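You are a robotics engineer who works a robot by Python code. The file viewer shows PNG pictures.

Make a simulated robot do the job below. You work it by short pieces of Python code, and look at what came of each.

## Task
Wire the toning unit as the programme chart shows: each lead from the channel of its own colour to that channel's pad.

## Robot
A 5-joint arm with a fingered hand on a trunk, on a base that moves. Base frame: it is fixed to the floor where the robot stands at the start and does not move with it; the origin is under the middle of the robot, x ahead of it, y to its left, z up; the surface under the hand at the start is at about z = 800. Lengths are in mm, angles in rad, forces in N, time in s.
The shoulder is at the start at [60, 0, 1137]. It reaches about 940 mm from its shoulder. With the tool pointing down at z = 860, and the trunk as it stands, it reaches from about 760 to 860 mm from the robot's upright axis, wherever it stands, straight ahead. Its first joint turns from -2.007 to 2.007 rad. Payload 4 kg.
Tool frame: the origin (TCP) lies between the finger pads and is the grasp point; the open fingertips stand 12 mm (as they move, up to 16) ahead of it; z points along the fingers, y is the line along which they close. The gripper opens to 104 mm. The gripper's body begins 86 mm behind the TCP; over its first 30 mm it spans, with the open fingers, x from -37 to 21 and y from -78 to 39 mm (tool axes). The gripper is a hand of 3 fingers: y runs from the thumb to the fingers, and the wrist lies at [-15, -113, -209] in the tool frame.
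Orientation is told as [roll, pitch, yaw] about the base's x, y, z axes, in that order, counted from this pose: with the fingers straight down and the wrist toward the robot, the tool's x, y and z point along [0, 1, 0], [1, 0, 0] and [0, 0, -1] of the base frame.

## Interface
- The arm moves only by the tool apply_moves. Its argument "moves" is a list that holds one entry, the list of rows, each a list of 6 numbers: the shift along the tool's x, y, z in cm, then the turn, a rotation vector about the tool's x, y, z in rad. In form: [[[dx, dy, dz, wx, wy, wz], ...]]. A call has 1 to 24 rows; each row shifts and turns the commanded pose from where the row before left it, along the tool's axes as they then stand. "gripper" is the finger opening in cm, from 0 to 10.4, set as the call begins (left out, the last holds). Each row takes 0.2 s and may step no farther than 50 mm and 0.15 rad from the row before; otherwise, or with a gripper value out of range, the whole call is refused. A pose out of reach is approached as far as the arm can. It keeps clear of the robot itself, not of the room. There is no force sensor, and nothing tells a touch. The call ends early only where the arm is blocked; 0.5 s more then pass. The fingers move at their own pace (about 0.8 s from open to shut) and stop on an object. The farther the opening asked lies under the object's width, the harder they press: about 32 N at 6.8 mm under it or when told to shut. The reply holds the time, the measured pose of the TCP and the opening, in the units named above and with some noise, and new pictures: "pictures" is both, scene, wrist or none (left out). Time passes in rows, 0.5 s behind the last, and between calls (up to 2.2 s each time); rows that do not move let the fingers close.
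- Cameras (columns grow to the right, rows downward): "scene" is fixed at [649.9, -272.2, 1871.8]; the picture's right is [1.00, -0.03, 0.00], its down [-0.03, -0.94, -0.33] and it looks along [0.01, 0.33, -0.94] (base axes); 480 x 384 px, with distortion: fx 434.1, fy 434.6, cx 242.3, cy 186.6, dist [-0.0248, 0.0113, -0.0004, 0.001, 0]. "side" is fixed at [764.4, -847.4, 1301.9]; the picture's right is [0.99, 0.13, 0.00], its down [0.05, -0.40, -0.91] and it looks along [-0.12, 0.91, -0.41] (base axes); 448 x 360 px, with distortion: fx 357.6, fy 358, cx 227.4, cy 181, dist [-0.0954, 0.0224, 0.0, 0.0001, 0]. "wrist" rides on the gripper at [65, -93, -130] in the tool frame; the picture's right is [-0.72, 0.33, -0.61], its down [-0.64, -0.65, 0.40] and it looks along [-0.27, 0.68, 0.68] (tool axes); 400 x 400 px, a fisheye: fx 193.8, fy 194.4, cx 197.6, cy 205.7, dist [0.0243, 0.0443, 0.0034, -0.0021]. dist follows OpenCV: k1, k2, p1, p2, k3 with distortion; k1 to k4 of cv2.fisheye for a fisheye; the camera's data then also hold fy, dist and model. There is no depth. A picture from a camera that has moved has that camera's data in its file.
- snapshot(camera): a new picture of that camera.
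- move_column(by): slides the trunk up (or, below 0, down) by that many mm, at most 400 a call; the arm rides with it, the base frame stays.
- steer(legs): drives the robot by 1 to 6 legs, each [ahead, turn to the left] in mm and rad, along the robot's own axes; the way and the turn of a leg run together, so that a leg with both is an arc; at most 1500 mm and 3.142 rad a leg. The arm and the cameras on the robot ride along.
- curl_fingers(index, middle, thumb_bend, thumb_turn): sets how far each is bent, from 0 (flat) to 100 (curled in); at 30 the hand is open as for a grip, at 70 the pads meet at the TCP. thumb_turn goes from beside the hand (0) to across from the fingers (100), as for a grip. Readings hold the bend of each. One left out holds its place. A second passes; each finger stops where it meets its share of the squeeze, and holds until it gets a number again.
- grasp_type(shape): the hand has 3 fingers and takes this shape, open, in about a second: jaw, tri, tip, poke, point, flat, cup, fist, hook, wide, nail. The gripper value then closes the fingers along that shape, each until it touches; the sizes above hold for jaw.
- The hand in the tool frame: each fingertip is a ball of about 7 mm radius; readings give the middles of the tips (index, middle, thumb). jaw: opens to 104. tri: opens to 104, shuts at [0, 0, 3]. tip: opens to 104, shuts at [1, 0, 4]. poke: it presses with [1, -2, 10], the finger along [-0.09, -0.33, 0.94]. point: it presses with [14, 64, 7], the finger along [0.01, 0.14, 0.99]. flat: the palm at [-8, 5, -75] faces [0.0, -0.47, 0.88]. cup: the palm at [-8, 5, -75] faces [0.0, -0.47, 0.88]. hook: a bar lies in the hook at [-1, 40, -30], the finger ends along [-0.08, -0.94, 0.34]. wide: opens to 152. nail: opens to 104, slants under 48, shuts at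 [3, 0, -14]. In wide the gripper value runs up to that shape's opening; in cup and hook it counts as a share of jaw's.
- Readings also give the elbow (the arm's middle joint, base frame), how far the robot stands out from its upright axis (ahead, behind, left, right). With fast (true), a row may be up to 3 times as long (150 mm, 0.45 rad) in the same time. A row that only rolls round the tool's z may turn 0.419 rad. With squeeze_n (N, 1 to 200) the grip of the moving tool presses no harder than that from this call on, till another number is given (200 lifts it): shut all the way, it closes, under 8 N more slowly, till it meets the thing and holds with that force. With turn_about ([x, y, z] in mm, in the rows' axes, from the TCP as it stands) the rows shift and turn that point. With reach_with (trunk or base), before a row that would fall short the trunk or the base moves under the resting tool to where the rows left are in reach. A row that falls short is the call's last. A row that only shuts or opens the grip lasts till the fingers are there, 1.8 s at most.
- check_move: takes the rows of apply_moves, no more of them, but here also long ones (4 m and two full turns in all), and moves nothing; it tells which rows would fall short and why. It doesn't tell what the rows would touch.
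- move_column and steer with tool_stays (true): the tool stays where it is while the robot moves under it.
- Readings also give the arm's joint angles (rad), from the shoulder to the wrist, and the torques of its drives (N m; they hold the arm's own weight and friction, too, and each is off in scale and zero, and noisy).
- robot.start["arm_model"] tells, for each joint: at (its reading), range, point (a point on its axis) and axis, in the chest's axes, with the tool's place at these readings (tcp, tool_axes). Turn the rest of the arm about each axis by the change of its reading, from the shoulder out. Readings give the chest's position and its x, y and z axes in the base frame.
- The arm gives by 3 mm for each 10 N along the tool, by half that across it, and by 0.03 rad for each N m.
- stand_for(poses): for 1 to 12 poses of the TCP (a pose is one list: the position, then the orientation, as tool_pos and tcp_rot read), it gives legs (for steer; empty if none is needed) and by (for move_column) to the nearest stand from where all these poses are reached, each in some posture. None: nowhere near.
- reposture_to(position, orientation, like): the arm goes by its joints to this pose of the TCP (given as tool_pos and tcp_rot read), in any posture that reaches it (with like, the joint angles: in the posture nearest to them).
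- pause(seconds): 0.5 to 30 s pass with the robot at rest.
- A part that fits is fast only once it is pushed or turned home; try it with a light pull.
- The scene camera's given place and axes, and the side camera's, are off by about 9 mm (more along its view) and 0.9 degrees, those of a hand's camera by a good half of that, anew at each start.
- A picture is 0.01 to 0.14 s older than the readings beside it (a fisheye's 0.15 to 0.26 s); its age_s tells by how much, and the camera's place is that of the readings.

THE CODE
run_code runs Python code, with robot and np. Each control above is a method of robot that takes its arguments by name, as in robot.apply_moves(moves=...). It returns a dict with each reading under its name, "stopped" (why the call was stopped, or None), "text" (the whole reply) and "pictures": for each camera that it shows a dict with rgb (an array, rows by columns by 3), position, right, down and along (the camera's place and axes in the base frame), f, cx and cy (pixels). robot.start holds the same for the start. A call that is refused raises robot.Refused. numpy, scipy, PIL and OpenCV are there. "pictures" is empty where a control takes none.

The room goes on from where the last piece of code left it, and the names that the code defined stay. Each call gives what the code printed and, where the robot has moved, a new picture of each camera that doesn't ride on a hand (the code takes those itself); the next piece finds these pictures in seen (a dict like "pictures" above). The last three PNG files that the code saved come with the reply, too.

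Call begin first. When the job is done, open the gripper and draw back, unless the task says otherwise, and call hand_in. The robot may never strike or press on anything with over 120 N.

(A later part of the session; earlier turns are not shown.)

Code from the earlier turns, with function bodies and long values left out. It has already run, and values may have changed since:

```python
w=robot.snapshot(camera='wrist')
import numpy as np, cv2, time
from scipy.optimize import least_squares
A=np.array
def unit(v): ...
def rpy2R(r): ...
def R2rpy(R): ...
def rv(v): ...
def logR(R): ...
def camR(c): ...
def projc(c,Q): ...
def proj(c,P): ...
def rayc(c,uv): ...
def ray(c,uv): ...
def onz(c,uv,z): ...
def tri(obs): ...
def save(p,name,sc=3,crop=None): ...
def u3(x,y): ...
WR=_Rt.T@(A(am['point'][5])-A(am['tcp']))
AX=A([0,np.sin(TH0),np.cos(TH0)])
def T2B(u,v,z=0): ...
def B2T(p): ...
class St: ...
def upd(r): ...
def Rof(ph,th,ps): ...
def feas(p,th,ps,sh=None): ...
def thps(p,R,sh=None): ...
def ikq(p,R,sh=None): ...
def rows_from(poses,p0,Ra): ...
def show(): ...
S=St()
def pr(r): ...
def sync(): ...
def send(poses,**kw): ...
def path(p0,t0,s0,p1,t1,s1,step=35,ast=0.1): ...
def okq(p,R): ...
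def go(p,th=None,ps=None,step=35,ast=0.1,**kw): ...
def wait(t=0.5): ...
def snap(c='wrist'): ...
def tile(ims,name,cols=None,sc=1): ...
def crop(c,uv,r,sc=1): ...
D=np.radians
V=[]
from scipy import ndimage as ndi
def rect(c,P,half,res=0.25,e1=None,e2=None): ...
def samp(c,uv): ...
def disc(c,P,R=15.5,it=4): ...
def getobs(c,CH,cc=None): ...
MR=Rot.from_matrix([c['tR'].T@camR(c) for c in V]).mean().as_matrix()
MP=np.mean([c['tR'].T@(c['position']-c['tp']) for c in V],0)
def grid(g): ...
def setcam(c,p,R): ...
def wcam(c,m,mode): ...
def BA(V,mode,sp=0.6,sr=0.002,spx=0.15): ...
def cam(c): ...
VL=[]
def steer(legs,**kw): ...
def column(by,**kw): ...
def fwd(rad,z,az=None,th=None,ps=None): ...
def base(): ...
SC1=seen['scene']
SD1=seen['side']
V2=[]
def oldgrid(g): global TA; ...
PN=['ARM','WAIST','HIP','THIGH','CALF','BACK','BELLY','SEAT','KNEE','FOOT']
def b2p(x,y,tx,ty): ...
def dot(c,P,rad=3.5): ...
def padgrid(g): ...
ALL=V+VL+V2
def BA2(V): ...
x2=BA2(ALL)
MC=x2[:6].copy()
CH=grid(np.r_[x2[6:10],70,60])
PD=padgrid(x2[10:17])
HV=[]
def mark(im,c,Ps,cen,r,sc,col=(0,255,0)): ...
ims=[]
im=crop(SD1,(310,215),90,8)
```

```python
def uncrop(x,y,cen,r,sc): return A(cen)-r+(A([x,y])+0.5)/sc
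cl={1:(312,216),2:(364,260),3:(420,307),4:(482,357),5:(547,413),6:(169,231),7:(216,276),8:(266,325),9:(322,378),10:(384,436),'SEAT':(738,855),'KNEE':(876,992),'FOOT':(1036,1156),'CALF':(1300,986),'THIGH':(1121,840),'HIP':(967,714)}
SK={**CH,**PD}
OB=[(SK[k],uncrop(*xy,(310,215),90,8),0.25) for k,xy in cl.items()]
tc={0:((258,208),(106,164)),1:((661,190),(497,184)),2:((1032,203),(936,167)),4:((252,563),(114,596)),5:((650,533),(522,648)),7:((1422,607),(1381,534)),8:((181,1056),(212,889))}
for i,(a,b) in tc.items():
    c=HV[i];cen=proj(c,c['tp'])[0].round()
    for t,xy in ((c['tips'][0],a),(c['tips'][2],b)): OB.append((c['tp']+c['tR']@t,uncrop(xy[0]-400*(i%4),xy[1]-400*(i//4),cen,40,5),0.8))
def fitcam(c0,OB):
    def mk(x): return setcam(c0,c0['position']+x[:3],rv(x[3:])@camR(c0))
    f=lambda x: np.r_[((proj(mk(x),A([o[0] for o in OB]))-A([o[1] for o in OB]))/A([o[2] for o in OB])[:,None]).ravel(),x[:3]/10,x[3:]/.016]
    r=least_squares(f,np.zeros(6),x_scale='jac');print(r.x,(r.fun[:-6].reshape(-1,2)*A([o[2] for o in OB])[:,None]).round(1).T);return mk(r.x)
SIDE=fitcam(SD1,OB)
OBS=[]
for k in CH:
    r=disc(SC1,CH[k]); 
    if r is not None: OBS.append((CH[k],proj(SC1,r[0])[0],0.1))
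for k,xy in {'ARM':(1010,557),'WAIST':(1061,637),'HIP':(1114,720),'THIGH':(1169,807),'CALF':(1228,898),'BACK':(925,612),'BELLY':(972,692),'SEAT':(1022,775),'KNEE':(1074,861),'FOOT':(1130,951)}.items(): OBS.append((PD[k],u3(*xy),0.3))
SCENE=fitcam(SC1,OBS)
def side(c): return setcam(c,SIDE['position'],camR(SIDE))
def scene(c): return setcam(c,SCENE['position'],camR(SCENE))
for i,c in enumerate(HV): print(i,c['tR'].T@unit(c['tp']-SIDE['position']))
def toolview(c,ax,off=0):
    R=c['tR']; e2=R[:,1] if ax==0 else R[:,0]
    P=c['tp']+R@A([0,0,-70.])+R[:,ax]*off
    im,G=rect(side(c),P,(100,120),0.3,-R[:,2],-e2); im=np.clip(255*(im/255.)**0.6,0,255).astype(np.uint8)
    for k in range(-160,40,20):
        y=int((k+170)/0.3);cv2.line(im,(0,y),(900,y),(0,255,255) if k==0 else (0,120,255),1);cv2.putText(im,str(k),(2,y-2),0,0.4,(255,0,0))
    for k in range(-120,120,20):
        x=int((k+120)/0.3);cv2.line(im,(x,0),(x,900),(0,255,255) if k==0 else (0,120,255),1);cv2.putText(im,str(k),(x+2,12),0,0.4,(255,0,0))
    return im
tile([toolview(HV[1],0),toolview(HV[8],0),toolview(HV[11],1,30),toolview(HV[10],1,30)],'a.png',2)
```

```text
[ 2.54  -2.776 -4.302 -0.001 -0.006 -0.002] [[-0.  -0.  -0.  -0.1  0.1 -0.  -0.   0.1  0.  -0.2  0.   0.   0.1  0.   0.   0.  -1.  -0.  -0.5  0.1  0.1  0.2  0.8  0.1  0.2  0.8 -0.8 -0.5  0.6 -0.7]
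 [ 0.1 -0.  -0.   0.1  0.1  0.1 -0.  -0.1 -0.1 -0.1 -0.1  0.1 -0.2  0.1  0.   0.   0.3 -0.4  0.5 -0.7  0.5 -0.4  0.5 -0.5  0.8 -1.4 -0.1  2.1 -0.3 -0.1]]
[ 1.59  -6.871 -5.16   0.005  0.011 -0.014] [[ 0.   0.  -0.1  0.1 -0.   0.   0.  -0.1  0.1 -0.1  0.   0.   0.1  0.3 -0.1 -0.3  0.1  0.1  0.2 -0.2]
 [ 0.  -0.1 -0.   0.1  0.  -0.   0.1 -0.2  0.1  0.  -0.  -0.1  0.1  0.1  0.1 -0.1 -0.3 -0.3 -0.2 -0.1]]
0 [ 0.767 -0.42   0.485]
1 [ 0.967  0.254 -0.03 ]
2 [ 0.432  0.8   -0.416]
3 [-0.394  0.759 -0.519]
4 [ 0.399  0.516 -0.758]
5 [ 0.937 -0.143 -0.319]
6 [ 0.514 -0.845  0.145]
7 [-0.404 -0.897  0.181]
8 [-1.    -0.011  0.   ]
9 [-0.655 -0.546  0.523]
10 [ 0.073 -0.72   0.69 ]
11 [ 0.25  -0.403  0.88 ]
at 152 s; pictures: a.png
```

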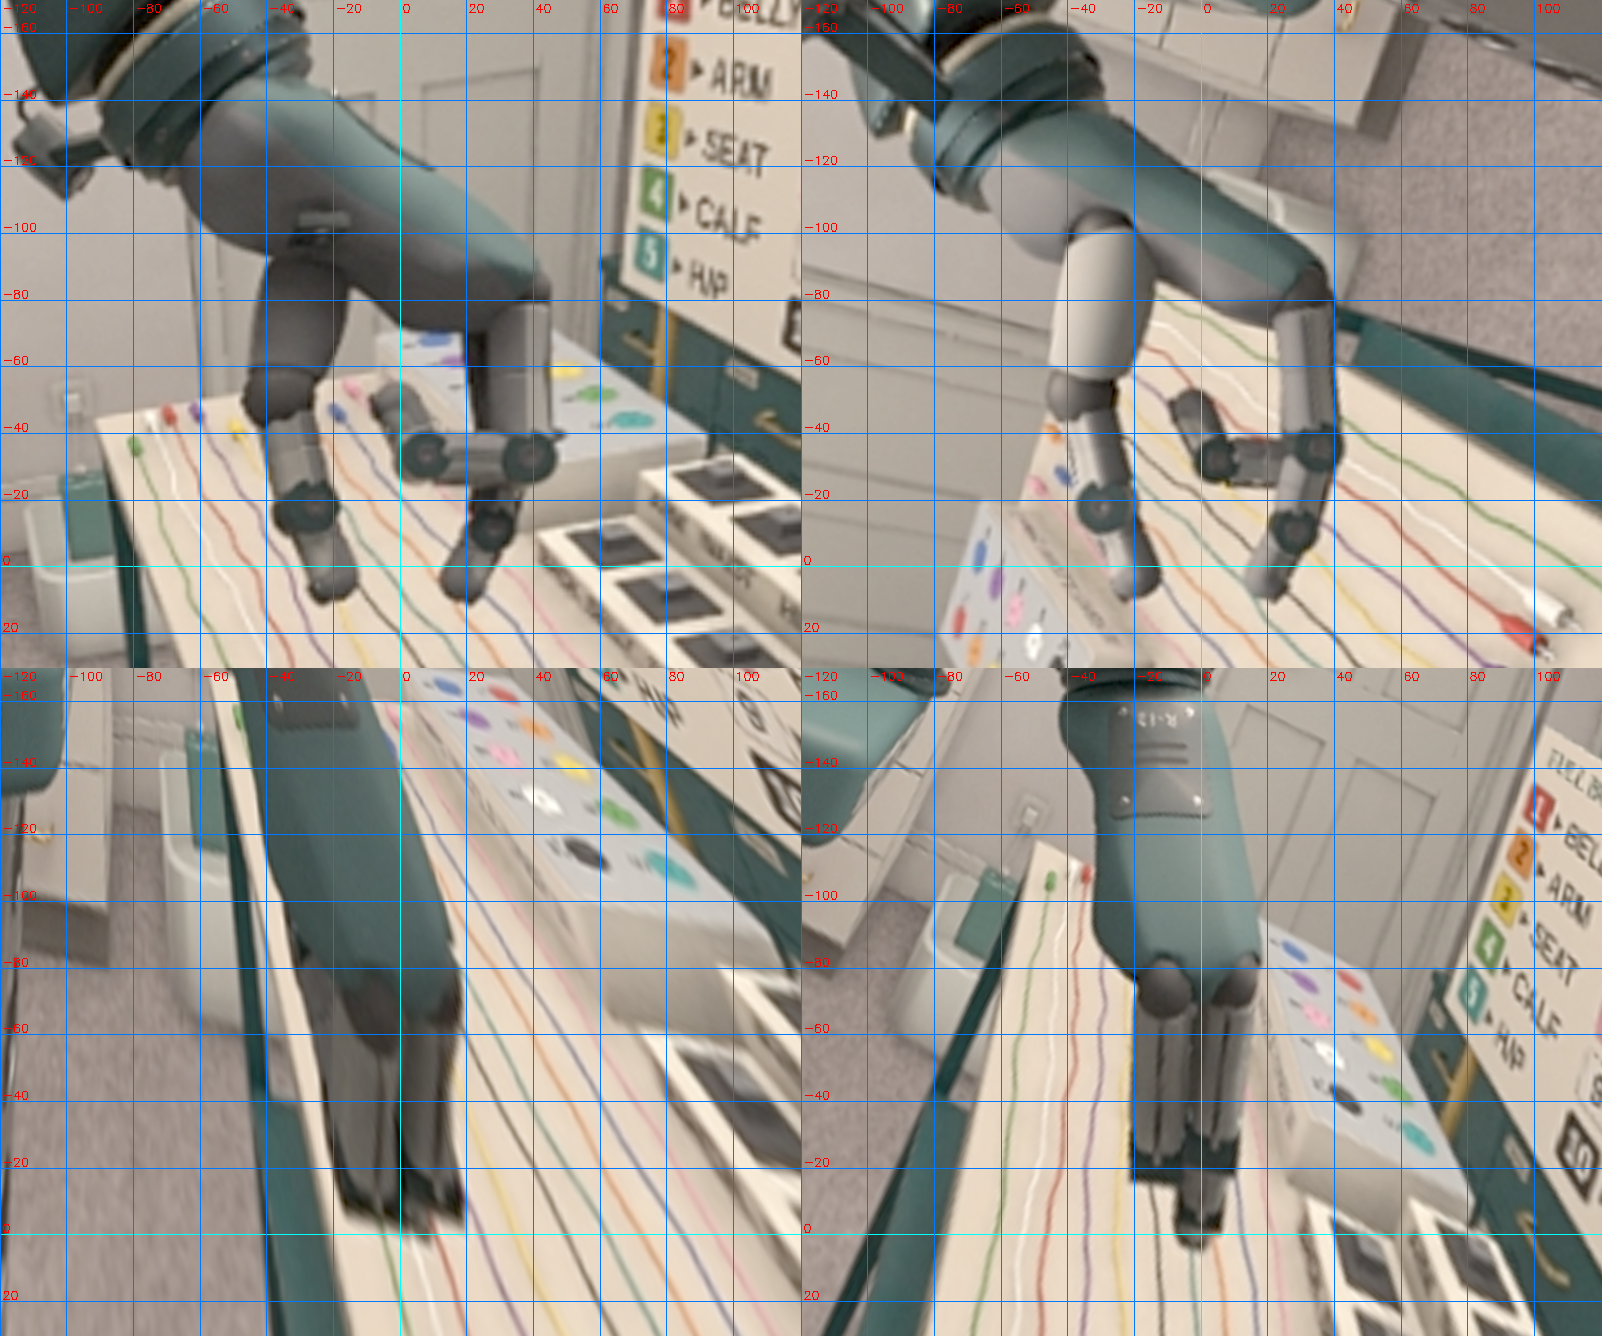

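```python
def gridview(c,uc,vc,z,hu,hv,res=0.5,stp=20):
    im,G=rect(c,T2B(uc,vc,z),(hu,hv),res); im=im.copy()
    for u in range(int(np.ceil((uc-hu)/stp)*stp),int(uc+hu),stp):
        y=int(round((uc+hu-u)/res));im[y,::4]=(0,0,255);cv2.putText(im,str(u),(2,y-2),0,0.35,(255,0,0))
    for v in range(int(np.ceil((vc-hv)/stp)*stp),int(vc+hv),stp):
        x=int(round((vc+hv-v)/res));im[::4,min(x,im.shape[1]-1)]=(0,0,255);cv2.putText(im,str(v),(x+2,10),0,0.35,(255,0,0))
    return im
tile([gridview(cam(V[8]),790,-65,860,100,190),gridview(cam(V2[6]),790,-465,861,100,210),gridview(cam(V2[6]),740,-465,826,100,210),gridview(cam(V2[5]),640,-600,806,100,120),gridview(cam(VL[1]),590,50,806,160,110),gridview(cam(V2[8]),590,-600,806,160,120)],'a.png',2)
```

```text
at 152 s; pictures: a.png
```

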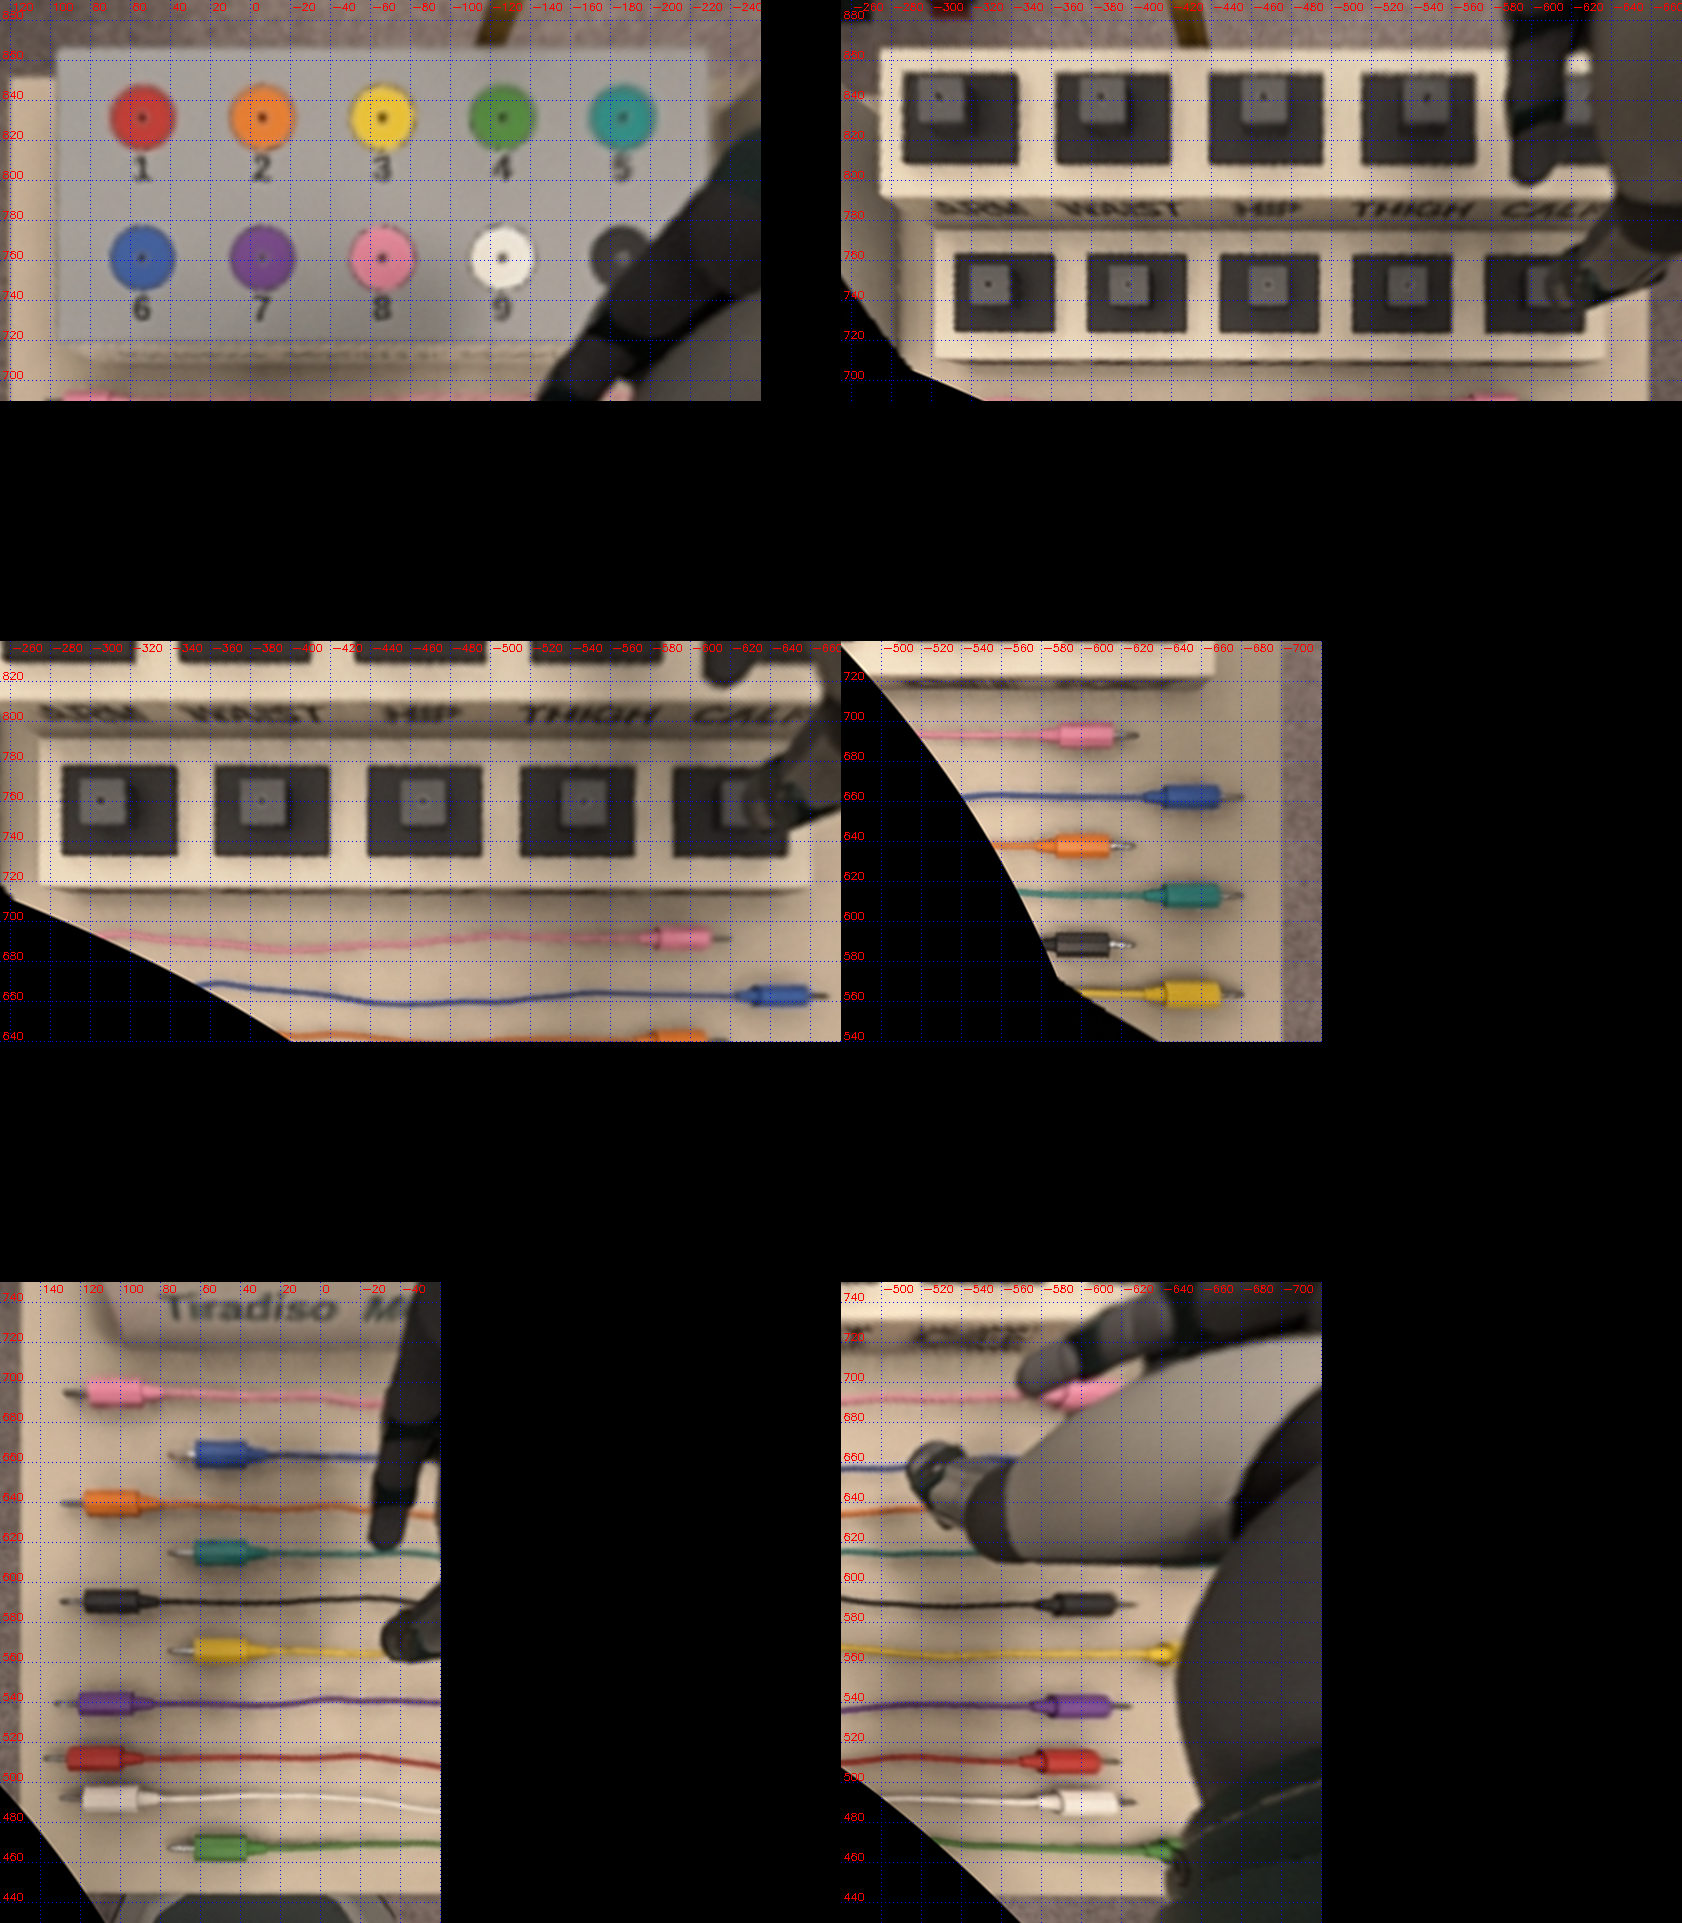

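```python
lib6=r'''
PL,PR,PINL=26.,6.,12.
def segdist(C,P,a,b):
    """least distance between the sight lines C-P (many) and the segment a-b"""
    t=np.linspace(0,1,9)[:,None]; Q=a+(b-a)*t; V_=P-C; L=np.linalg.norm(V_,axis=1); U=V_/L[:,None]
    s=np.clip(U@(Q-C).T,0,L[:,None]); X=C+U[:,None]*s[...,None]
    return np.linalg.norm(X-Q[None],axis=2).min(1)
def handcaps(tips):
    i,m,t=[A(x,float) for x in tips]; di=i[1]-18.5; dt=t[1]+19.5
    I=[i,A([1.5,28+di*.85,-10]),A([3.5,35+di*.5,-35]),A([7,31,-80.])]
    T=[t,A([2,-29+dt*.8,-17]),A([5,-35+dt*.4,-50]),A([8,-28,-92.])]
    M=[m,A([-10,4,-33.]),A([-12,34,-33.]),A([-13,32,-80.])]
    return [(I[0],I[1],6.8),(I[1],I[2],8),(I[2],I[3],9),(T[0],T[1],7.5),(T[1],T[2],9),(T[2],T[3],14),(M[0],M[1],7),(M[1],M[2],8),(M[2],M[3],9),
      (A([5,22,-86.]),A([0,-45,-120.]),16),(A([-20,15,-86.]),A([-24,-45,-120.]),16),(A([-15,-45,-118.]),A([-15,-50,-126.]),28),(A([-15,-66,-146.]),A([-15,-70,-152.]),38),(A([-15,-90,-178.]),A([-15,-113,-209.]),45)]
def plugedges(C,c,d,L=None,r=None,pin=False,relief=True):
    L=L or PL; r=r or PR
    w=(C-c)-((C-c)@d)*d; nw=np.linalg.norm(w); w=w/nw; b=np.cross(d,w); cg=r/nw; sg=np.sqrt(1-cg*cg)
    P=[];N=[];K=[]
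    for sgn in (1,-1):
        n=cg*w+sgn*sg*b
        for s in np.linspace(-L/2+2,L/2-2,10): P.append(c+s*d+r*n);N.append(n);K.append(0)
        if relief:
            for s in (4.5,6,7.5,9): P.append(c-(L/2+s)*d+(3.9-0.17*s)*n);N.append(n);K.append(2)
        if pin:
            for s in (3,4.5,6,7.5): P.append(c+(L/2+s)*d+1.9*n);N.append(n);K.append(3)
        for e in (1,-1):
            E=c+e*L/2*d; cs=unit(C-E)@d*e; k=-1 if cs>0 else 1
            for ang in ((28,42,56) if e>0 else (50,)):
                a=np.radians(ang); n2=k*np.cos(a)*w+sgn*np.sin(a)*b; X=E+r*n2
                tg=np.cross(d,n2); nn=unit(np.cross(tg,X-C)); nn*=np.sign(nn@(e*d+0.01*n2))
                P.append(X);N.append(nn);K.append(1 if e>0 else 4)
    return A(P),A(N),A(K)
def coef(c):
    if 'coef' not in c: c['coef']=[ndi.spline_filter(c['rgb'][...,k].astype(float),3) for k in range(3)]
    return c['coef']
def samp3(c,uv):
    u=uv.reshape(-1,2); return np.stack([ndi.map_coordinates(f,[u[:,1],u[:,0]],order=3,prefilter=False,mode='nearest') for f in coef(c)],-1).reshape(uv.shape[:-1]+(3,))
def visible(c,P,mg=1.0):
    ok=np.ones(len(P),bool)
    if 'tips' in c:
        for a,b,r in handcaps(c['tips']): ok&=segdist(c['position'],P,c['tp']+c['tR']@a,c['tp']+c['tR']@b)>r+mg
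    uv=proj(c,P); h,w=c['rgb'].shape[:2]; ok&=(uv[:,0]>3)&(uv[:,1]>3)&(uv[:,0]<w-4)&(uv[:,1]<h-4)
    if c['model']=='fisheye': ok&=np.hypot(uv[:,0]-c['cx'],uv[:,1]-c['cy'])<222
    return ok
def findedges(c,P,N,w):
    uv=proj(c,P); n=proj(c,P+0.3*N)-uv; n/=np.linalg.norm(n,axis=1)[:,None]
    t=np.arange(-w-.5,w+.51,0.1); I=samp3(c,uv[:,None]+t[None,:,None]*n[:,None])
    g=np.linalg.norm(I[:,10:]-I[:,:-10],axis=2); tt=t[5:-5]
    j=np.argmax(g*np.exp(-0.5*(tt/(1.2*w))**2),axis=1)
    for k in range(12):
        jl=np.maximum(j-1,0);jr=np.minimum(j+1,len(tt)-1);ar=np.arange(len(j))
        j=np.where(g[ar,jl]>g[ar,j],jl,np.where(g[ar,jr]>g[ar,j],jr,j))
    gm=g[np.arange(len(j)),j]; ok=(j>0)&(j<len(tt)-1)&(gm>10)
    return uv+tt[j][:,None]*n,n,ok,gm
def fitplug(views,model,x0,prior,ws=(3,2,1.5,1.2),pin=False,verbose=False):
    """model(x,view)->(c,d[,L,r]); prior(x)->residuals"""
    x=A(x0,float)
    for w in ws:
        E=[]
        for c in views:
            P,N,K=plugedges(c['position'],*model(x,c),pin=pin); sc=c['f']/np.linalg.norm(P[0]-c['position'])
            q,n,ok,gm=findedges(c,P,N,max(1.0,w*min(1,sc))); ok&=visible(c,P,1.0/min(1,sc))
            wt=np.minimum(gm/40,1)*np.where(K>=2,0.5,1)/0.3; E.append((q,n,ok,wt))
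        def f(x):
            o=[]
            for c,(q,n,ok,wt) in zip(views,E):
                P,N,K=plugedges(c['position'],*model(x,c),pin=pin); o.append((((proj(c,P)-q)*n).sum(1)*wt)[ok])
            e=np.concatenate(o); e=np.sign(e)*np.sqrt(np.log1p(e*e/1.5)*1.5)
            return np.r_[e,prior(x)]
        r=least_squares(f,x,x_scale='jac',max_nfev=15); x=r.x
    try: sd=np.sqrt(np.diag(np.linalg.inv(r.jac.T@r.jac)))
    except Exception: sd=x*np.nan
    return x,sd,[int(e[2].sum()) for e in E],float(np.sqrt(np.mean(r.fun**2)))
def drawplug(c,cc,d,L=None,r=None,rad=None,size=360,extra=(),gam=0.75):
    sc0=c['f']/np.linalg.norm(cc-c['position']); rad=rad or max(34*sc0,14); sc=size/2/rad
    cen=proj(c,cc+2*d)[0]; im=crop(c,cen,rad,sc); im=np.clip(255*(im/255.)**gam,0,255).astype(np.uint8)
    P,N,K=plugedges(c['position'],cc,d,L,r); v=visible(c,P)
    for p,o in zip(P,v):
        q=(proj(c,p)[0]-cen+rad)*sc-0.5; cv2.circle(im,(int(round(q[0])),int(round(q[1]))),1,(0,255,0) if o else (0,90,255),-1)
    mark(im,c,[cc+d*((L or PL)/2+PINL)],cen,rad,sc,(255,0,0)); mark(im,c,extra,cen,rad,sc,(0,255,255))
    return im
def hdir(yaw,el=0): return T2B(np.cos(yaw)*np.cos(el),np.sin(yaw)*np.cos(el),np.sin(el))
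def snapw():
    c=snap('wrist'); c['tips']=A(S.r['fingertips']); return cam(c)
def snapf(n):
    c=snap(n); c['tips']=A(S.r['fingertips']); return side(c) if n=='side' else scene(c)
'''
open('lib6.py','w').write(lib6);exec(lib6)
for c in ALL: c['tips']=A([[0.3,22.3,4.4],[-8.8,-3,-47.6],[-0.1,-23,2.7]])
LP={'pink':(695,102),'blue':(664,50),'orange':(639,104),'teal':(615,50),'black':(590,104),'yellow':(566,50),'purple':(539.5,107),'red':(512,113),'white':(492,105),'green':(467,50)}
RP={'pink':(693,-602),'blue':(662,-655),'orange':(638,-601),'teal':(613,-655),'black':(589,-601),'yellow':(564,-656),'purple':(538,-600),'red':(510,-595),'white':(490,-604),'green':(465,-656)}
vs=[cam(c) for c in VL+[V[3],V[5],V[8]]];ims=[]
for k in LP:
    x0=A([*LP[k],806,np.pi/2,0,26,6]);mod=lambda x,c:(T2B(*x[:3]),hdir(x[3],x[4]),x[5],x[6])
    x,sd,n,e=fitplug(vs,mod,x0,lambda x:(x-x0)/A([3,3,3,.1,.1,2,1]))
    print(k,x,sd,n,round(e,2))
    if k in('orange','white','black'): ims+=[drawplug(c,*mod(x,c)) for c in vs[:4]]
tile(ims,'a.png',4)
```

```text
pink [693.802 101.957 808.989   1.604   0.045  23.779   4.523] [0.133 0.207 0.319 0.014 0.033 0.371 0.06 ] [30, 36, 33, 35, 36, 32] 0.68
blue [663.957  49.347 805.98    1.568  -0.015  25.756   6.173] [0.073 0.156 0.269 0.008 0.025 0.302 0.05 ] [31, 36, 7, 36, 36, 36] 0.73
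orange [639.535 103.481 805.501   1.588   0.014  25.846   6.364] [0.089 0.198 0.327 0.009 0.03  0.367 0.057] [20, 34, 36, 12, 36, 36] 0.7
teal [614.82   49.222 805.355   1.561  -0.072  25.884   6.288] [0.066 0.173 0.348 0.007 0.03  0.352 0.052] [14, 36, 36, 0, 35, 36] 0.61
black [590.373 103.502 805.591   1.568   0.036  25.637   5.98 ] [0.047 0.17  0.33  0.005 0.03  0.318 0.048] [8, 36, 36, 0, 36, 36] 0.57
yellow [566.088  49.453 805.925   1.565  -0.058  25.651   5.264] [0.09  0.25  0.574 0.007 0.044 0.508 0.08 ] [27, 35, 25, 0, 19, 34] 0.71
purple [539.209 106.601 805.963   1.571   0.049  25.529   6.17 ] [0.1   0.25  0.565 0.009 0.041 0.379 0.067] [17, 36, 30, 0, 0, 36] 0.71
red [511.774 111.829 805.295   1.554   0.052  25.994   6.215] [0.17  0.269 0.658 0.014 0.05  0.434 0.076] [0, 36, 31, 0, 0, 36] 0.73
white [492.043 104.306 807.372   1.581   0.027  24.163   5.816] [0.225 0.27  0.665 0.018 0.052 0.473 0.076] [0, 36, 7, 0, 0, 36] 0.65
green [466.708  49.834 804.408   1.576  -0.021  26.128   6.487] [0.39  0.293 0.922 0.025 0.058 0.445 0.069] [0, 36, 0, 0, 0, 36] 0.41
at 152 s; pictures: a.png
```

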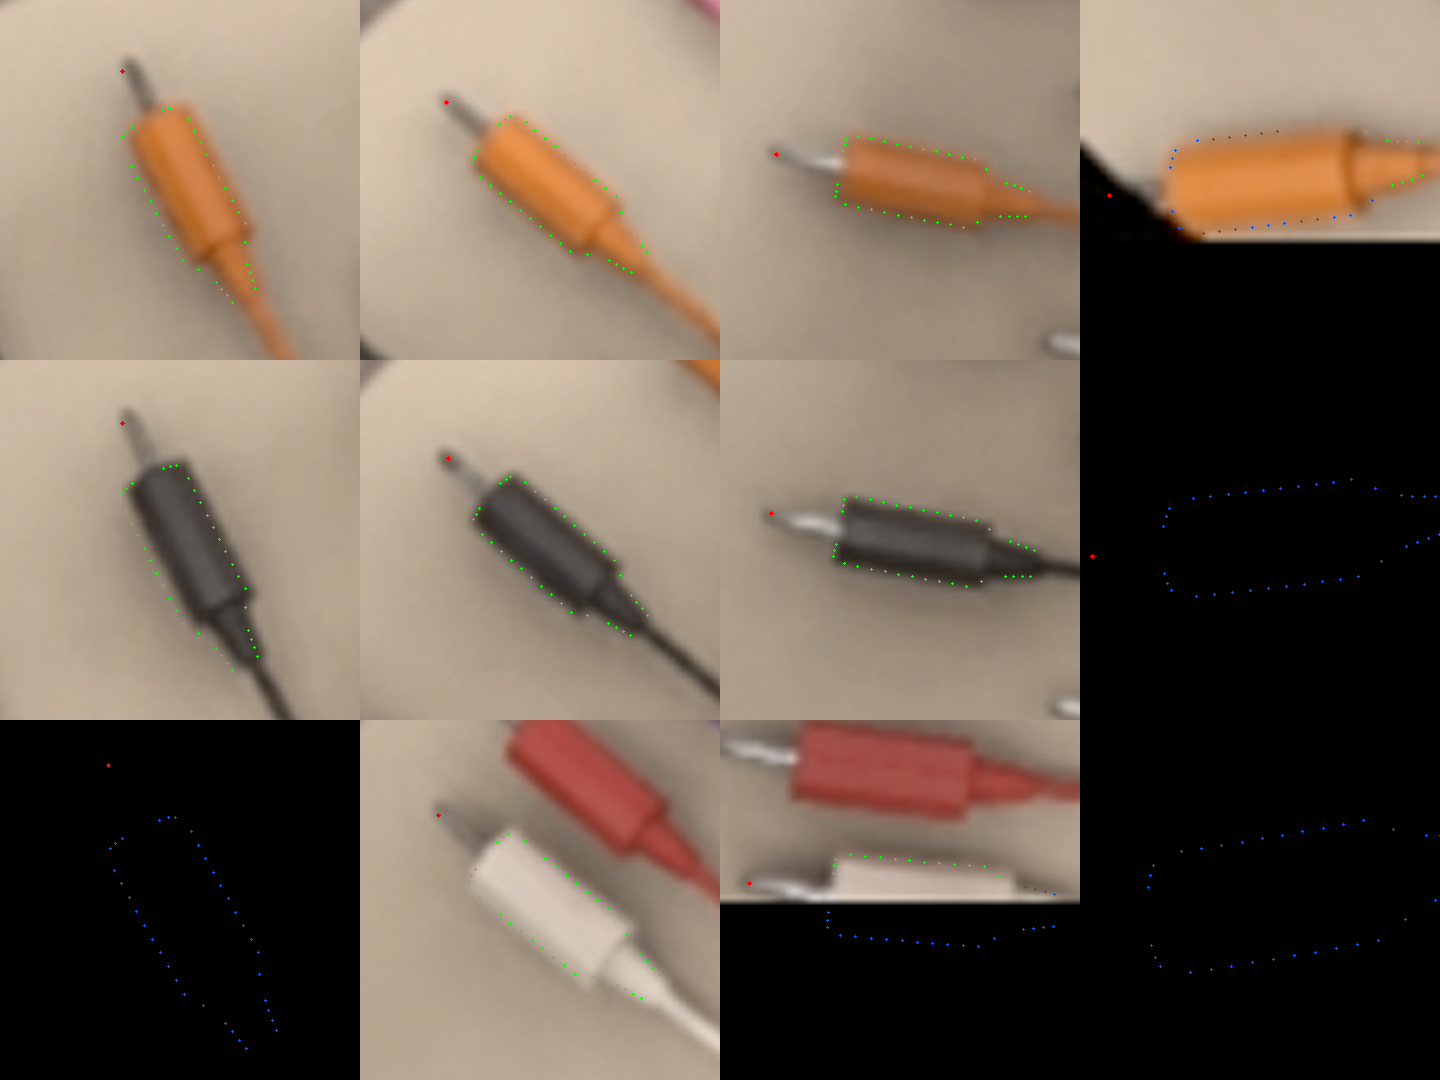

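```python
lib7=r'''
BOX={'table':([445,-700,760],[890,150,800]),'unit':([718,-229,800],[867,95,860]),'tier1':([716,-657,800],[792,-274,828]),'tier2':([791,-657,800],[867,-274,863]),'chart':([873,-490,930],[890,-60,1240]),'post1':([873,-135,800],[892,-105,940]),'post2':([873,-450,800],[892,-420,940])}
for n_,P_ in PD.items():
    t_=B2T(P_); BOX[n_]=(t_-A([11,11,15]),t_+A([11,11,0]))
DONE=globals().get('DONE',{})
TIPS12=A([[-0.5,13,3.7],[-8.7,-3.6,-47.6],[-0.5,-14,3.0]])
def spheres(tips):
    P=[];Rr=[];I=[]
    for j,(a,b,r) in enumerate(handcaps(tips)+[(A([63,-96,-138.]),A([68,-106,-148.]),17),(A([60,-100,-145.]),A([10,-70,-145.]),8)]):
        for k in np.linspace(0,1,5): P.append(a+(b-a)*k);Rr.append(r);I.append(j)
    return A(P),A(Rr),A(I)
def clear(p,R,tips=TIPS12,skip=(),n=4,notips=False):
    P,Rr,I=spheres(tips); Q=B2T(p+P@R.T); out=[]
    if notips: k=~(((I==0)|(I==3))&(np.arange(len(I))%5<3)); Q,Rr,I=Q[k],Rr[k],I[k]
    for nm,(lo,hi) in BOX.items():
        if nm in skip: continue
        q=np.maximum(A(lo)-Q,Q-A(hi)); dd=np.linalg.norm(np.maximum(q,0),axis=1)+np.minimum(q.max(1),0)-Rr
        out.append((round(float(dd.min()),1),nm,int(I[dd.argmin()])))
    for nm in DONE:
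        t=B2T(SK[nm]); X=Q-t; X[:,2]=np.maximum(X[:,2]-34,0)+np.minimum(X[:,2],0); dd=np.linalg.norm(X,axis=1)-Rr-6
        out.append((round(float(dd.min()),1),'plug%s'%nm,int(I[dd.argmin()])))
    return sorted(out)[:n]
GP=A([-0.5,-0.4,3.4])
def pickR(d,sx,t):
    y=rv([0,0,-sx*np.pi/2])@d; z=np.sin(t)*d-np.cos(t)*A([0,0,1.]); return np.stack([np.cross(y,z),y,z],1)
def standv(c,d,sx,t,us):
    R=pickR(d,sx,t); W=B2T(c-R@GP+R@WR); a=B2T(R@AX); return W[1]-(W[0]-us)*a[1]/a[0]
def pickpose(c,d,sx,sh=None):
    sh=S.sh if sh is None else sh
    def f(t):
        R=pickR(d,sx,t[0]); W=c-R@GP+R@WR-sh; a=R@AX; return (W[0]*a[1]-W[1]*a[0])/100
    t=least_squares(f,[0.7]).x[0]; R=pickR(d,sx,t); return c-R@GP,R,t
def inspose(tipW,tipT,dT,sh=None,down=None):
    """pose that holds the tool point tipT at tipW with the tool direction dT straight down"""
    th=np.arccos(AX@dT); best=min(np.linspace(-2.6,2.6,105),key=lambda ps:(Rof(0,th,ps)@dT)[2])
    x=least_squares(lambda x:(Rof(0,x[0],x[1])@dT)[:2],[th,best]).x; p=tipW.copy()
    for i in range(8): R=feas(p,x[0],x[1],sh); p=tipW-R@tipT
    return p,R,x[0],x[1]
def toolof(c):
    Rc=camR(c)@rv(MC[3:]).T; Rt=Rc@MR.T; return c['position']-Rc@MC[:3]-Rt@MP,Rt
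def shv(v):
    """drive straight so that the shoulder comes to this v"""
    b=base(); dv=v-B2T(S.sh)[1]; dist=dv/np.sin(b[2]); u=b[0]+dist*np.cos(b[2])
    assert u<85,u
    if abs(dv)>6: steer([[dist,0]])
def face(sgn,u=65):
    """turn to head along +v (1) or -v (-1), passing the table side"""
    b=base(); steer([[0,sgn*np.pi/2-b[2]]])
def drive(v,u=65):
    """along the table to shoulder place v, mending the distance to the table on the way"""
    b=base(); sg=np.sign(b[2]); dv=v-sg*60-b[1]; du=u-b[0]
    if abs(dv)<6: return
    k=np.clip(du/abs(dv),-0.12,0.12) if abs(du)>4 else 0
    fw=np.sign(dv)*sg; hd=np.arctan2(sg,k*fw); legs=[]
    if abs(hd-b[2])>0.02: legs.append([0,hd-b[2]])
    else: hd=b[2]
    legs.append([dv/np.sin(hd),0]); assert b[0]+legs[-1][0]*np.cos(hd)<88
    if abs(hd-sg*np.pi/2)>0.03: legs.append([0,sg*np.pi/2-hd])
    steer(legs)
'''
open('lib7.py','w').write(lib7);exec(lib7);PINL=13.
for k in ['pink','blue','orange','green']:
  for sx,PP in((1,LP),(-1,RP)):
    c=T2B(*PP[k],806.5);d=hdir(sx*np.pi/2)
    for t in (40,47):
        v=standv(c,d,sx,D(t),65);sh=T2B(65,v,1137);p,R,tt=pickpose(c,d,sx,sh)
        print(k,sx,t,round(v),round(ikq(p,R,sh)[1]),clear(p,R,A([[0,18.5,4],[-9,-3,-47],[0,-19.5,3]]),notips=True,n=2))
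for sx,ks in((1,[1,2,3,5,8]),(-1,['ARM','WAIST','HIP','CALF','BACK','SEAT','FOOT'])):
  t=D(45);dT=A([sx*np.cos(t),0,np.sin(t)])
  for k in ks:
    for az in (0,15,30):
        tt=B2T(SK[k]);sh=T2B(65,tt[1]-sx*np.tan(D(az))*(tt[0]-65),1137)
        p,R,th,ps=inspose(SK[k],GP+15*dT,dT,sh);print(k,az,round(B2T(sh)[1]),np.degrees([th,ps]).round(),round(ikq(p,R,sh)[1]),clear(p,R,notips=True,n=3))
```

```text
pink 1 40 -487 702 [(-21.4, 'unit', 2), (8.3, 'table', 0)]
pink 1 47 -565 747 [(-21.4, 'unit', 2), (7.6, 'table', 0)]
pink -1 40 -37 695 [(-15.2, 'tier1', 1), (6.2, 'table', 0)]
pink -1 47 43 739 [(-15.2, 'tier1', 1), (5.3, 'table', 0)]
blue 1 40 -512 663 [(8.3, 'table', 0), (9.6, 'unit', 2)]
blue 1 47 -587 705 [(7.6, 'table', 0), (9.6, 'unit', 2)]
blue -1 40 -117 655 [(6.2, 'table', 0), (10.4, 'tier1', 2)]
blue -1 47 -40 697 [(5.3, 'table', 0), (9.7, 'tier1', 2)]
orange 1 40 -437 631 [(8.3, 'table', 0), (34.6, 'unit', 2)]
orange 1 47 -509 672 [(7.6, 'table', 0), (34.6, 'unit', 2)]
orange -1 40 -83 625 [(6.2, 'table', 0), (33.9, 'tier1', 2)]
orange -1 47 -9 664 [(5.3, 'table', 0), (33.6, 'tier1', 2)]
green 1 40 -344 419 [(8.3, 'table', 0), (206.6, 'unit', 2)]
green 1 47 -396 448 [(7.6, 'table', 0), (206.6, 'unit', 2)]
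green -1 40 -286 409 [(6.2, 'table', 0), (206.7, 'tier1', 2)]
green -1 47 -232 436 [(5.3, 'table', 0), (206.6, 'tier1', 2)]
1 0 54 [ 56. -59.] 596 [(14.3, 'unit', 0), (74.3, 'table', 0), (126.3, 'chart', 3)]
1 15 -151 [ 56. -59.] 623 [(14.3, 'unit', 0), (74.3, 'table', 0), (120.0, 'chart', 4)]
1 30 -388 [ 56. -59.] 713 [(14.3, 'unit', 0), (74.3, 'table', 0), (112.9, 'chart', 4)]
2 0 -6 [ 56. -59.] 596 [(14.3, 'unit', 0), (74.3, 'table', 0), (82.7, 'chart', 7)]
2 15 -211 [ 56. -59.] 623 [(14.3, 'unit', 0), (74.3, 'table', 0), (80.7, 'chart', 3)]
2 30 -448 [ 56. -59.] 713 [(14.3, 'unit', 0), (74.3, 'table', 0), (75.2, 'chart', 4)]
3 0 -66 [ 56. -59.] 596 [(14.3, 'unit', 0), (39.0, 'chart', 8), (61.4, 'post1', 0)]
3 15 -271 [ 56. -59.] 623 [(14.3, 'unit', 0), (46.8, 'chart', 8), (61.2, 'post1', 3)]
3 30 -508 [ 56. -59.] 713 [(14.3, 'unit', 0), (53.4, 'chart', 7), (55.7, 'post1', 3)]
5 0 -186 [ 56. -59.] 596 [(14.3, 'unit', 0), (24.6, 'post1', 8), (28.0, 'chart', 8)]
5 15 -391 [ 56. -59.] 622 [(14.3, 'unit', 0), (33.2, 'post1', 8), (36.5, 'chart', 8)]
5 30 -628 [ 56. -59.] 713 [(14.3, 'unit', 0), (43.0, 'post1', 8), (45.5, 'chart', 8)]
8 0 -66 [ 56. -59.] 527 [(14.3, 'unit', 0), (74.3, 'table', 0), (98.1, 'chart', 8)]
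8 15 -252 [ 56. -59.] 551 [(14.3, 'unit', 0), (74.3, 'table', 0), (107.9, 'chart', 8)]
8 30 -468 [ 56. -59.] 633 [(14.3, 'unit', 0), (74.3, 'table', 0), (117.1, 'chart', 8)]
ARM 0 -314 [56. 59.] 581 [(17.8, 'ARM', 0), (27.6, 'WAIST', 8), (29.7, 'tier2', 0)]
ARM 15 -109 [56. 59.] 608 [(18.5, 'ARM', 0), (28.5, 'WAIST', 8), (29.7, 'tier2', 0)]
ARM 30 128 [56. 59.] 698 [(18.8, 'ARM', 0), (29.7, 'tier2', 0), (33.2, 'WAIST', 8)]
WAIST 0 -390 [56. 59.] 581 [(17.8, 'WAIST', 0), (25.3, 'post2', 1), (27.6, 'HIP', 8)]
WAIST 15 -185 [56. 59.] 608 [(18.5, 'WAIST', 0), (28.5, 'HIP', 8), (29.7, 'tier2', 0)]
WAIST 30 52 [56. 59.] 698 [(18.8, 'WAIST', 0), (29.7, 'tier2', 0), (33.2, 'HIP', 8)]
HIP 0 -466 [56. 59.] 581 [(17.8, 'HIP', 0), (27.6, 'THIGH', 8), (29.7, 'tier2', 0)]
HIP 15 -261 [56. 59.] 608 [(18.5, 'HIP', 0), (28.5, 'THIGH', 8), (29.7, 'tier2', 0)]
HIP 30 -24 [56. 59.] 698 [(18.8, 'HIP', 0), (29.7, 'tier2', 0), (33.2, 'THIGH', 8)]
CALF 0 -618 [56. 59.] 581 [(17.8, 'CALF', 0), (29.7, 'tier2', 0), (55.7, 'THIGH', 3)]
CALF 15 -413 [56. 59.] 607 [(18.5, 'CALF', 0), (29.7, 'tier2', 0), (50.6, 'THIGH', 3)]
CALF 30 -176 [56. 59.] 697 [(18.8, 'CALF', 0), (29.7, 'tier2', 0), (45.9, 'THIGH', 4)]
BACK 0 -314 [56. 59.] 516 [(17.8, 'BACK', 0), (18.1, 'tier2', 1), (27.6, 'BELLY', 8)]
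BACK 15 -129 [56. 59.] 539 [(18.6, 'BACK', 0), (24.2, 'tier2', 1), (28.6, 'BELLY', 8)]
BACK 30 84 [56. 59.] 619 [(18.8, 'BACK', 0), (29.8, 'tier1', 0), (30.1, 'tier2', 0)]
SEAT 0 -466 [56. 59.] 515 [(17.8, 'SEAT', 0), (18.4, 'tier2', 1), (27.6, 'KNEE', 8)]
SEAT 15 -281 [56. 59.] 539 [(18.6, 'SEAT', 0), (24.5, 'tier2', 1), (28.6, 'KNEE', 8)]
SEAT 30 -68 [56. 59.] 619 [(18.8, 'SEAT', 0), (29.8, 'tier1', 0), (30.5, 'tier2', 0)]
FOOT 0 -618 [56. 59.] 515 [(17.8, 'FOOT', 0), (18.7, 'tier2', 1), (29.8, 'tier1', 0)]
FOOT 15 -433 [56. 59.] 539 [(18.6, 'FOOT', 0), (24.9, 'tier2', 1), (29.8, 'tier1', 0)]
FOOT 30 -220 [56. 59.] 619 [(18.8, 'FOOT', 0), (29.8, 'tier1', 0), (30.8, 'tier2', 0)]
at 152 s; pictures: none, as the robot has not moved
```

```python
fwd(480,1060,D(-90),D(40),0,)
face(1);print(base())
column(-80);show()
c0=T2B(639.5,103.5,805.7);d0=hdir(np.pi/2)
drive(standv(c0,d0,1,D(45),65));print(base(),B2T(S.sh))
p,R,t=pickpose(c0,d0,1);th,ps=thps(p,R);print(np.degrees([t,th,ps]),ikq(p,R))
fwd(600,960,D(50),th,ps)
go(p+A([0,0,45]),th,ps,gripper=2.6);wait(1);show()
w=snapw();save(w,'a.png',3)
```

```text
Traceback (most recent call last):
  File "code21", line 2, in <module>
    face(1);print(base())
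    ~~~~^^^
Refused: 3.1478701639342193 is not a number from -3.14159 to 3.14159
at 155 s; pictures: scene, side
```

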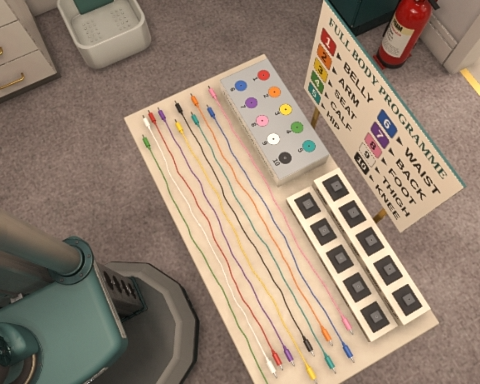

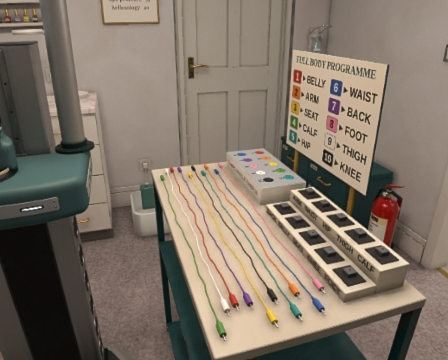

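```python
def face(sgn):
    b=base(); a=sgn*np.pi/2-b[2]; steer([[0,a/2],[0,a/2]])
face(1);print(base())
column(-80);show()
c0=T2B(639.5,103.5,805.7);d0=hdir(np.pi/2)
drive(standv(c0,d0,1,D(45),65));print(base(),B2T(S.sh))
p,R,t=pickpose(c0,d0,1);th,ps=thps(p,R);print(np.degrees([t,th,ps]),ikq(p,R))
fwd(600,960,D(50),th,ps)
go(p+A([0,0,45]),th,ps,gripper=2.6);wait(1);show()
w=snapw();save(w,'a.png',3)
```

```text
[  61.687 -295.469    1.559]
t 165.6 T [ 65.3 244.  982. ] th,ps [39.6 -0.4] w 21.4 q [ 0.024  0.08   2.213  0.157 -0.003] chz 1055.8 stop None
[  66.23  -550.035    1.587] [  65.264 -490.045 1056.706]
[45.01  55.624 58.968] (array([ 0.833,  1.223,  1.02 , -0.073,  1.029]), np.float64(642.1552662029727))
t 175.0 T [642.  101.5 855.9] th,ps [55.6 58.9] w 23.6 q [ 0.834  1.133  1.056 -0.016  1.03 ] chz 1056.7 stop None
at 175 s; pictures: scene, side, a.png
```

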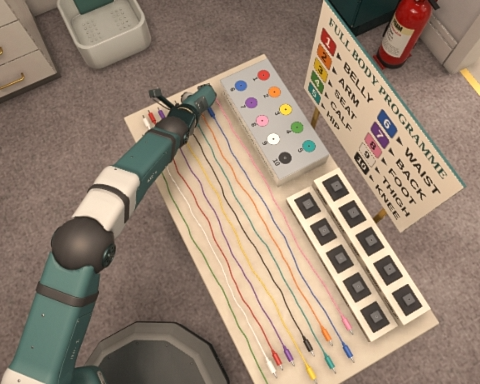

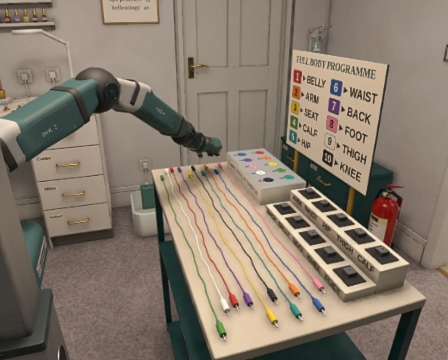

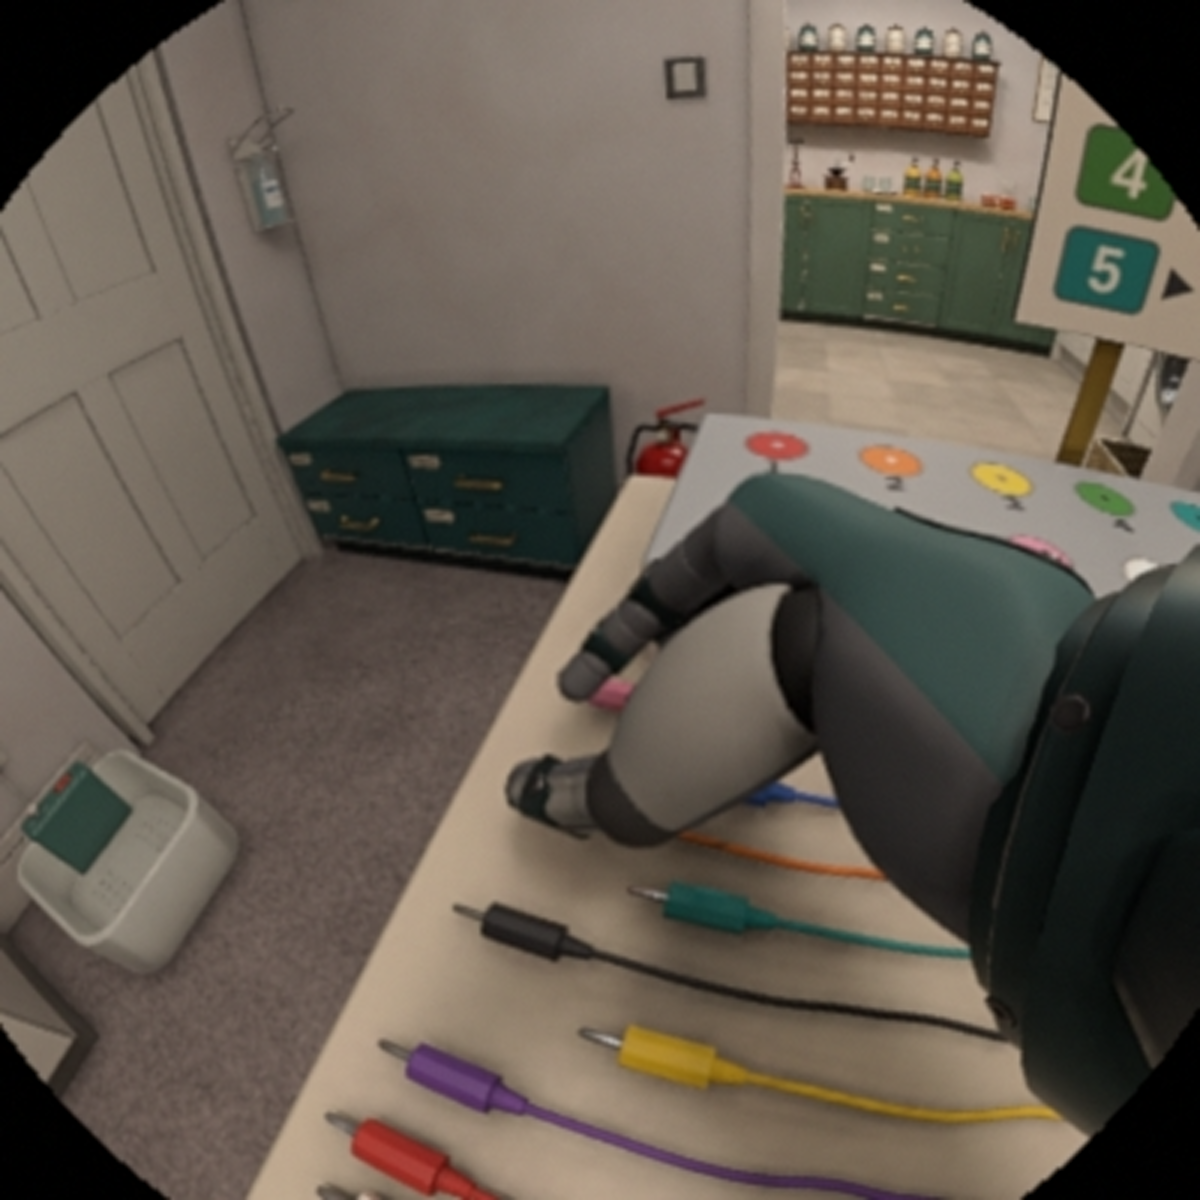

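```python
lib8=r'''
def meas(t=0.8):
    wait(t); w=snapw(); p,R=toolof(w); S.w=w; S.mp,S.mR=p,R; return p,R
def believe(g=1.0):
    """take the arm's measured place as (part of) my idea of the commanded pose"""
    t0,s0=thps(S.cp,S.cR_); t1,s1=thps(S.mp,S.mR)
    S.cp=S.cp+g*(S.mp-S.cp); S.cR_=feas(S.cp,t0+g*(t1-t0),s0+g*(s1-s0))
def trim(p,th,ps,tol=0.7,n=4,**kw):
    go(p,th,ps,**kw)
    for i in range(n):
        q,R=meas(); e=q-p
        if np.linalg.norm(e)<tol or i==n-1: break
        believe(0.8 if i==0 else 0.55); go(p,th,ps)
    return B2T(e)
def grip(g,n=1,**kw):
    return upd(robot.apply_moves(moves=[[[0]*6]*n],gripper=float(g),**kw))
def fitlying(views,c0,d0,sp=3):
    t=B2T(d0); x0=A([*B2T(c0)[:2],805.8,np.arctan2(t[1],t[0])]); mod=lambda x,c:(T2B(*x[:3]),hdir(x[3]))
    x,sd,n,e=fitplug(views,mod,x0,lambda x:(x-x0)/A([sp,sp,0.3,.1]))
    print('lying',x[:3].round(1),round(np.degrees(x[3]),1),sd.round(2),n,round(e,2)); return mod(x,None)
def tq(): return A(S.r['joint torques'])[[0,1,3,5,6]]
'''
open('lib8.py','w').write(lib8);exec(lib8)
print(trim(p+A([0,0,14]),th,ps));w1=S.w
c1,d1=fitlying([w1],c0,d0);print(tq())
pg=c0-2*d0;pg[2]=807
p,R,t=pickpose(pg,d0,1);th,ps=thps(p,R)
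print(trim(p+A([0,0,3]),th,ps,step=6));w2=S.w;print(tq())
c2,d2=fitlying([w2],c0,d0)
tile([drawplug(w1,c1,d1,size=600),drawplug(w2,c2,d2,size=600)],'a.png')
```

```text
[ 0.178  0.503 -0.215]
lying [639.9 103.4 805.8] 90.2 [0.51 0.23 0.3  0.06] [8] 0.28
[ -0.33 -24.94  -5.79  -0.92   0.01]
[ 0.236  0.522 -0.237]
[ -0.4  -24.9   -5.51  -0.92  -0.02]
lying [640.7 104.1 805.9] 89.2 [0.25 0.21 0.3  0.02] [19] 0.71
at 182 s; pictures: scene, side, a.png
```

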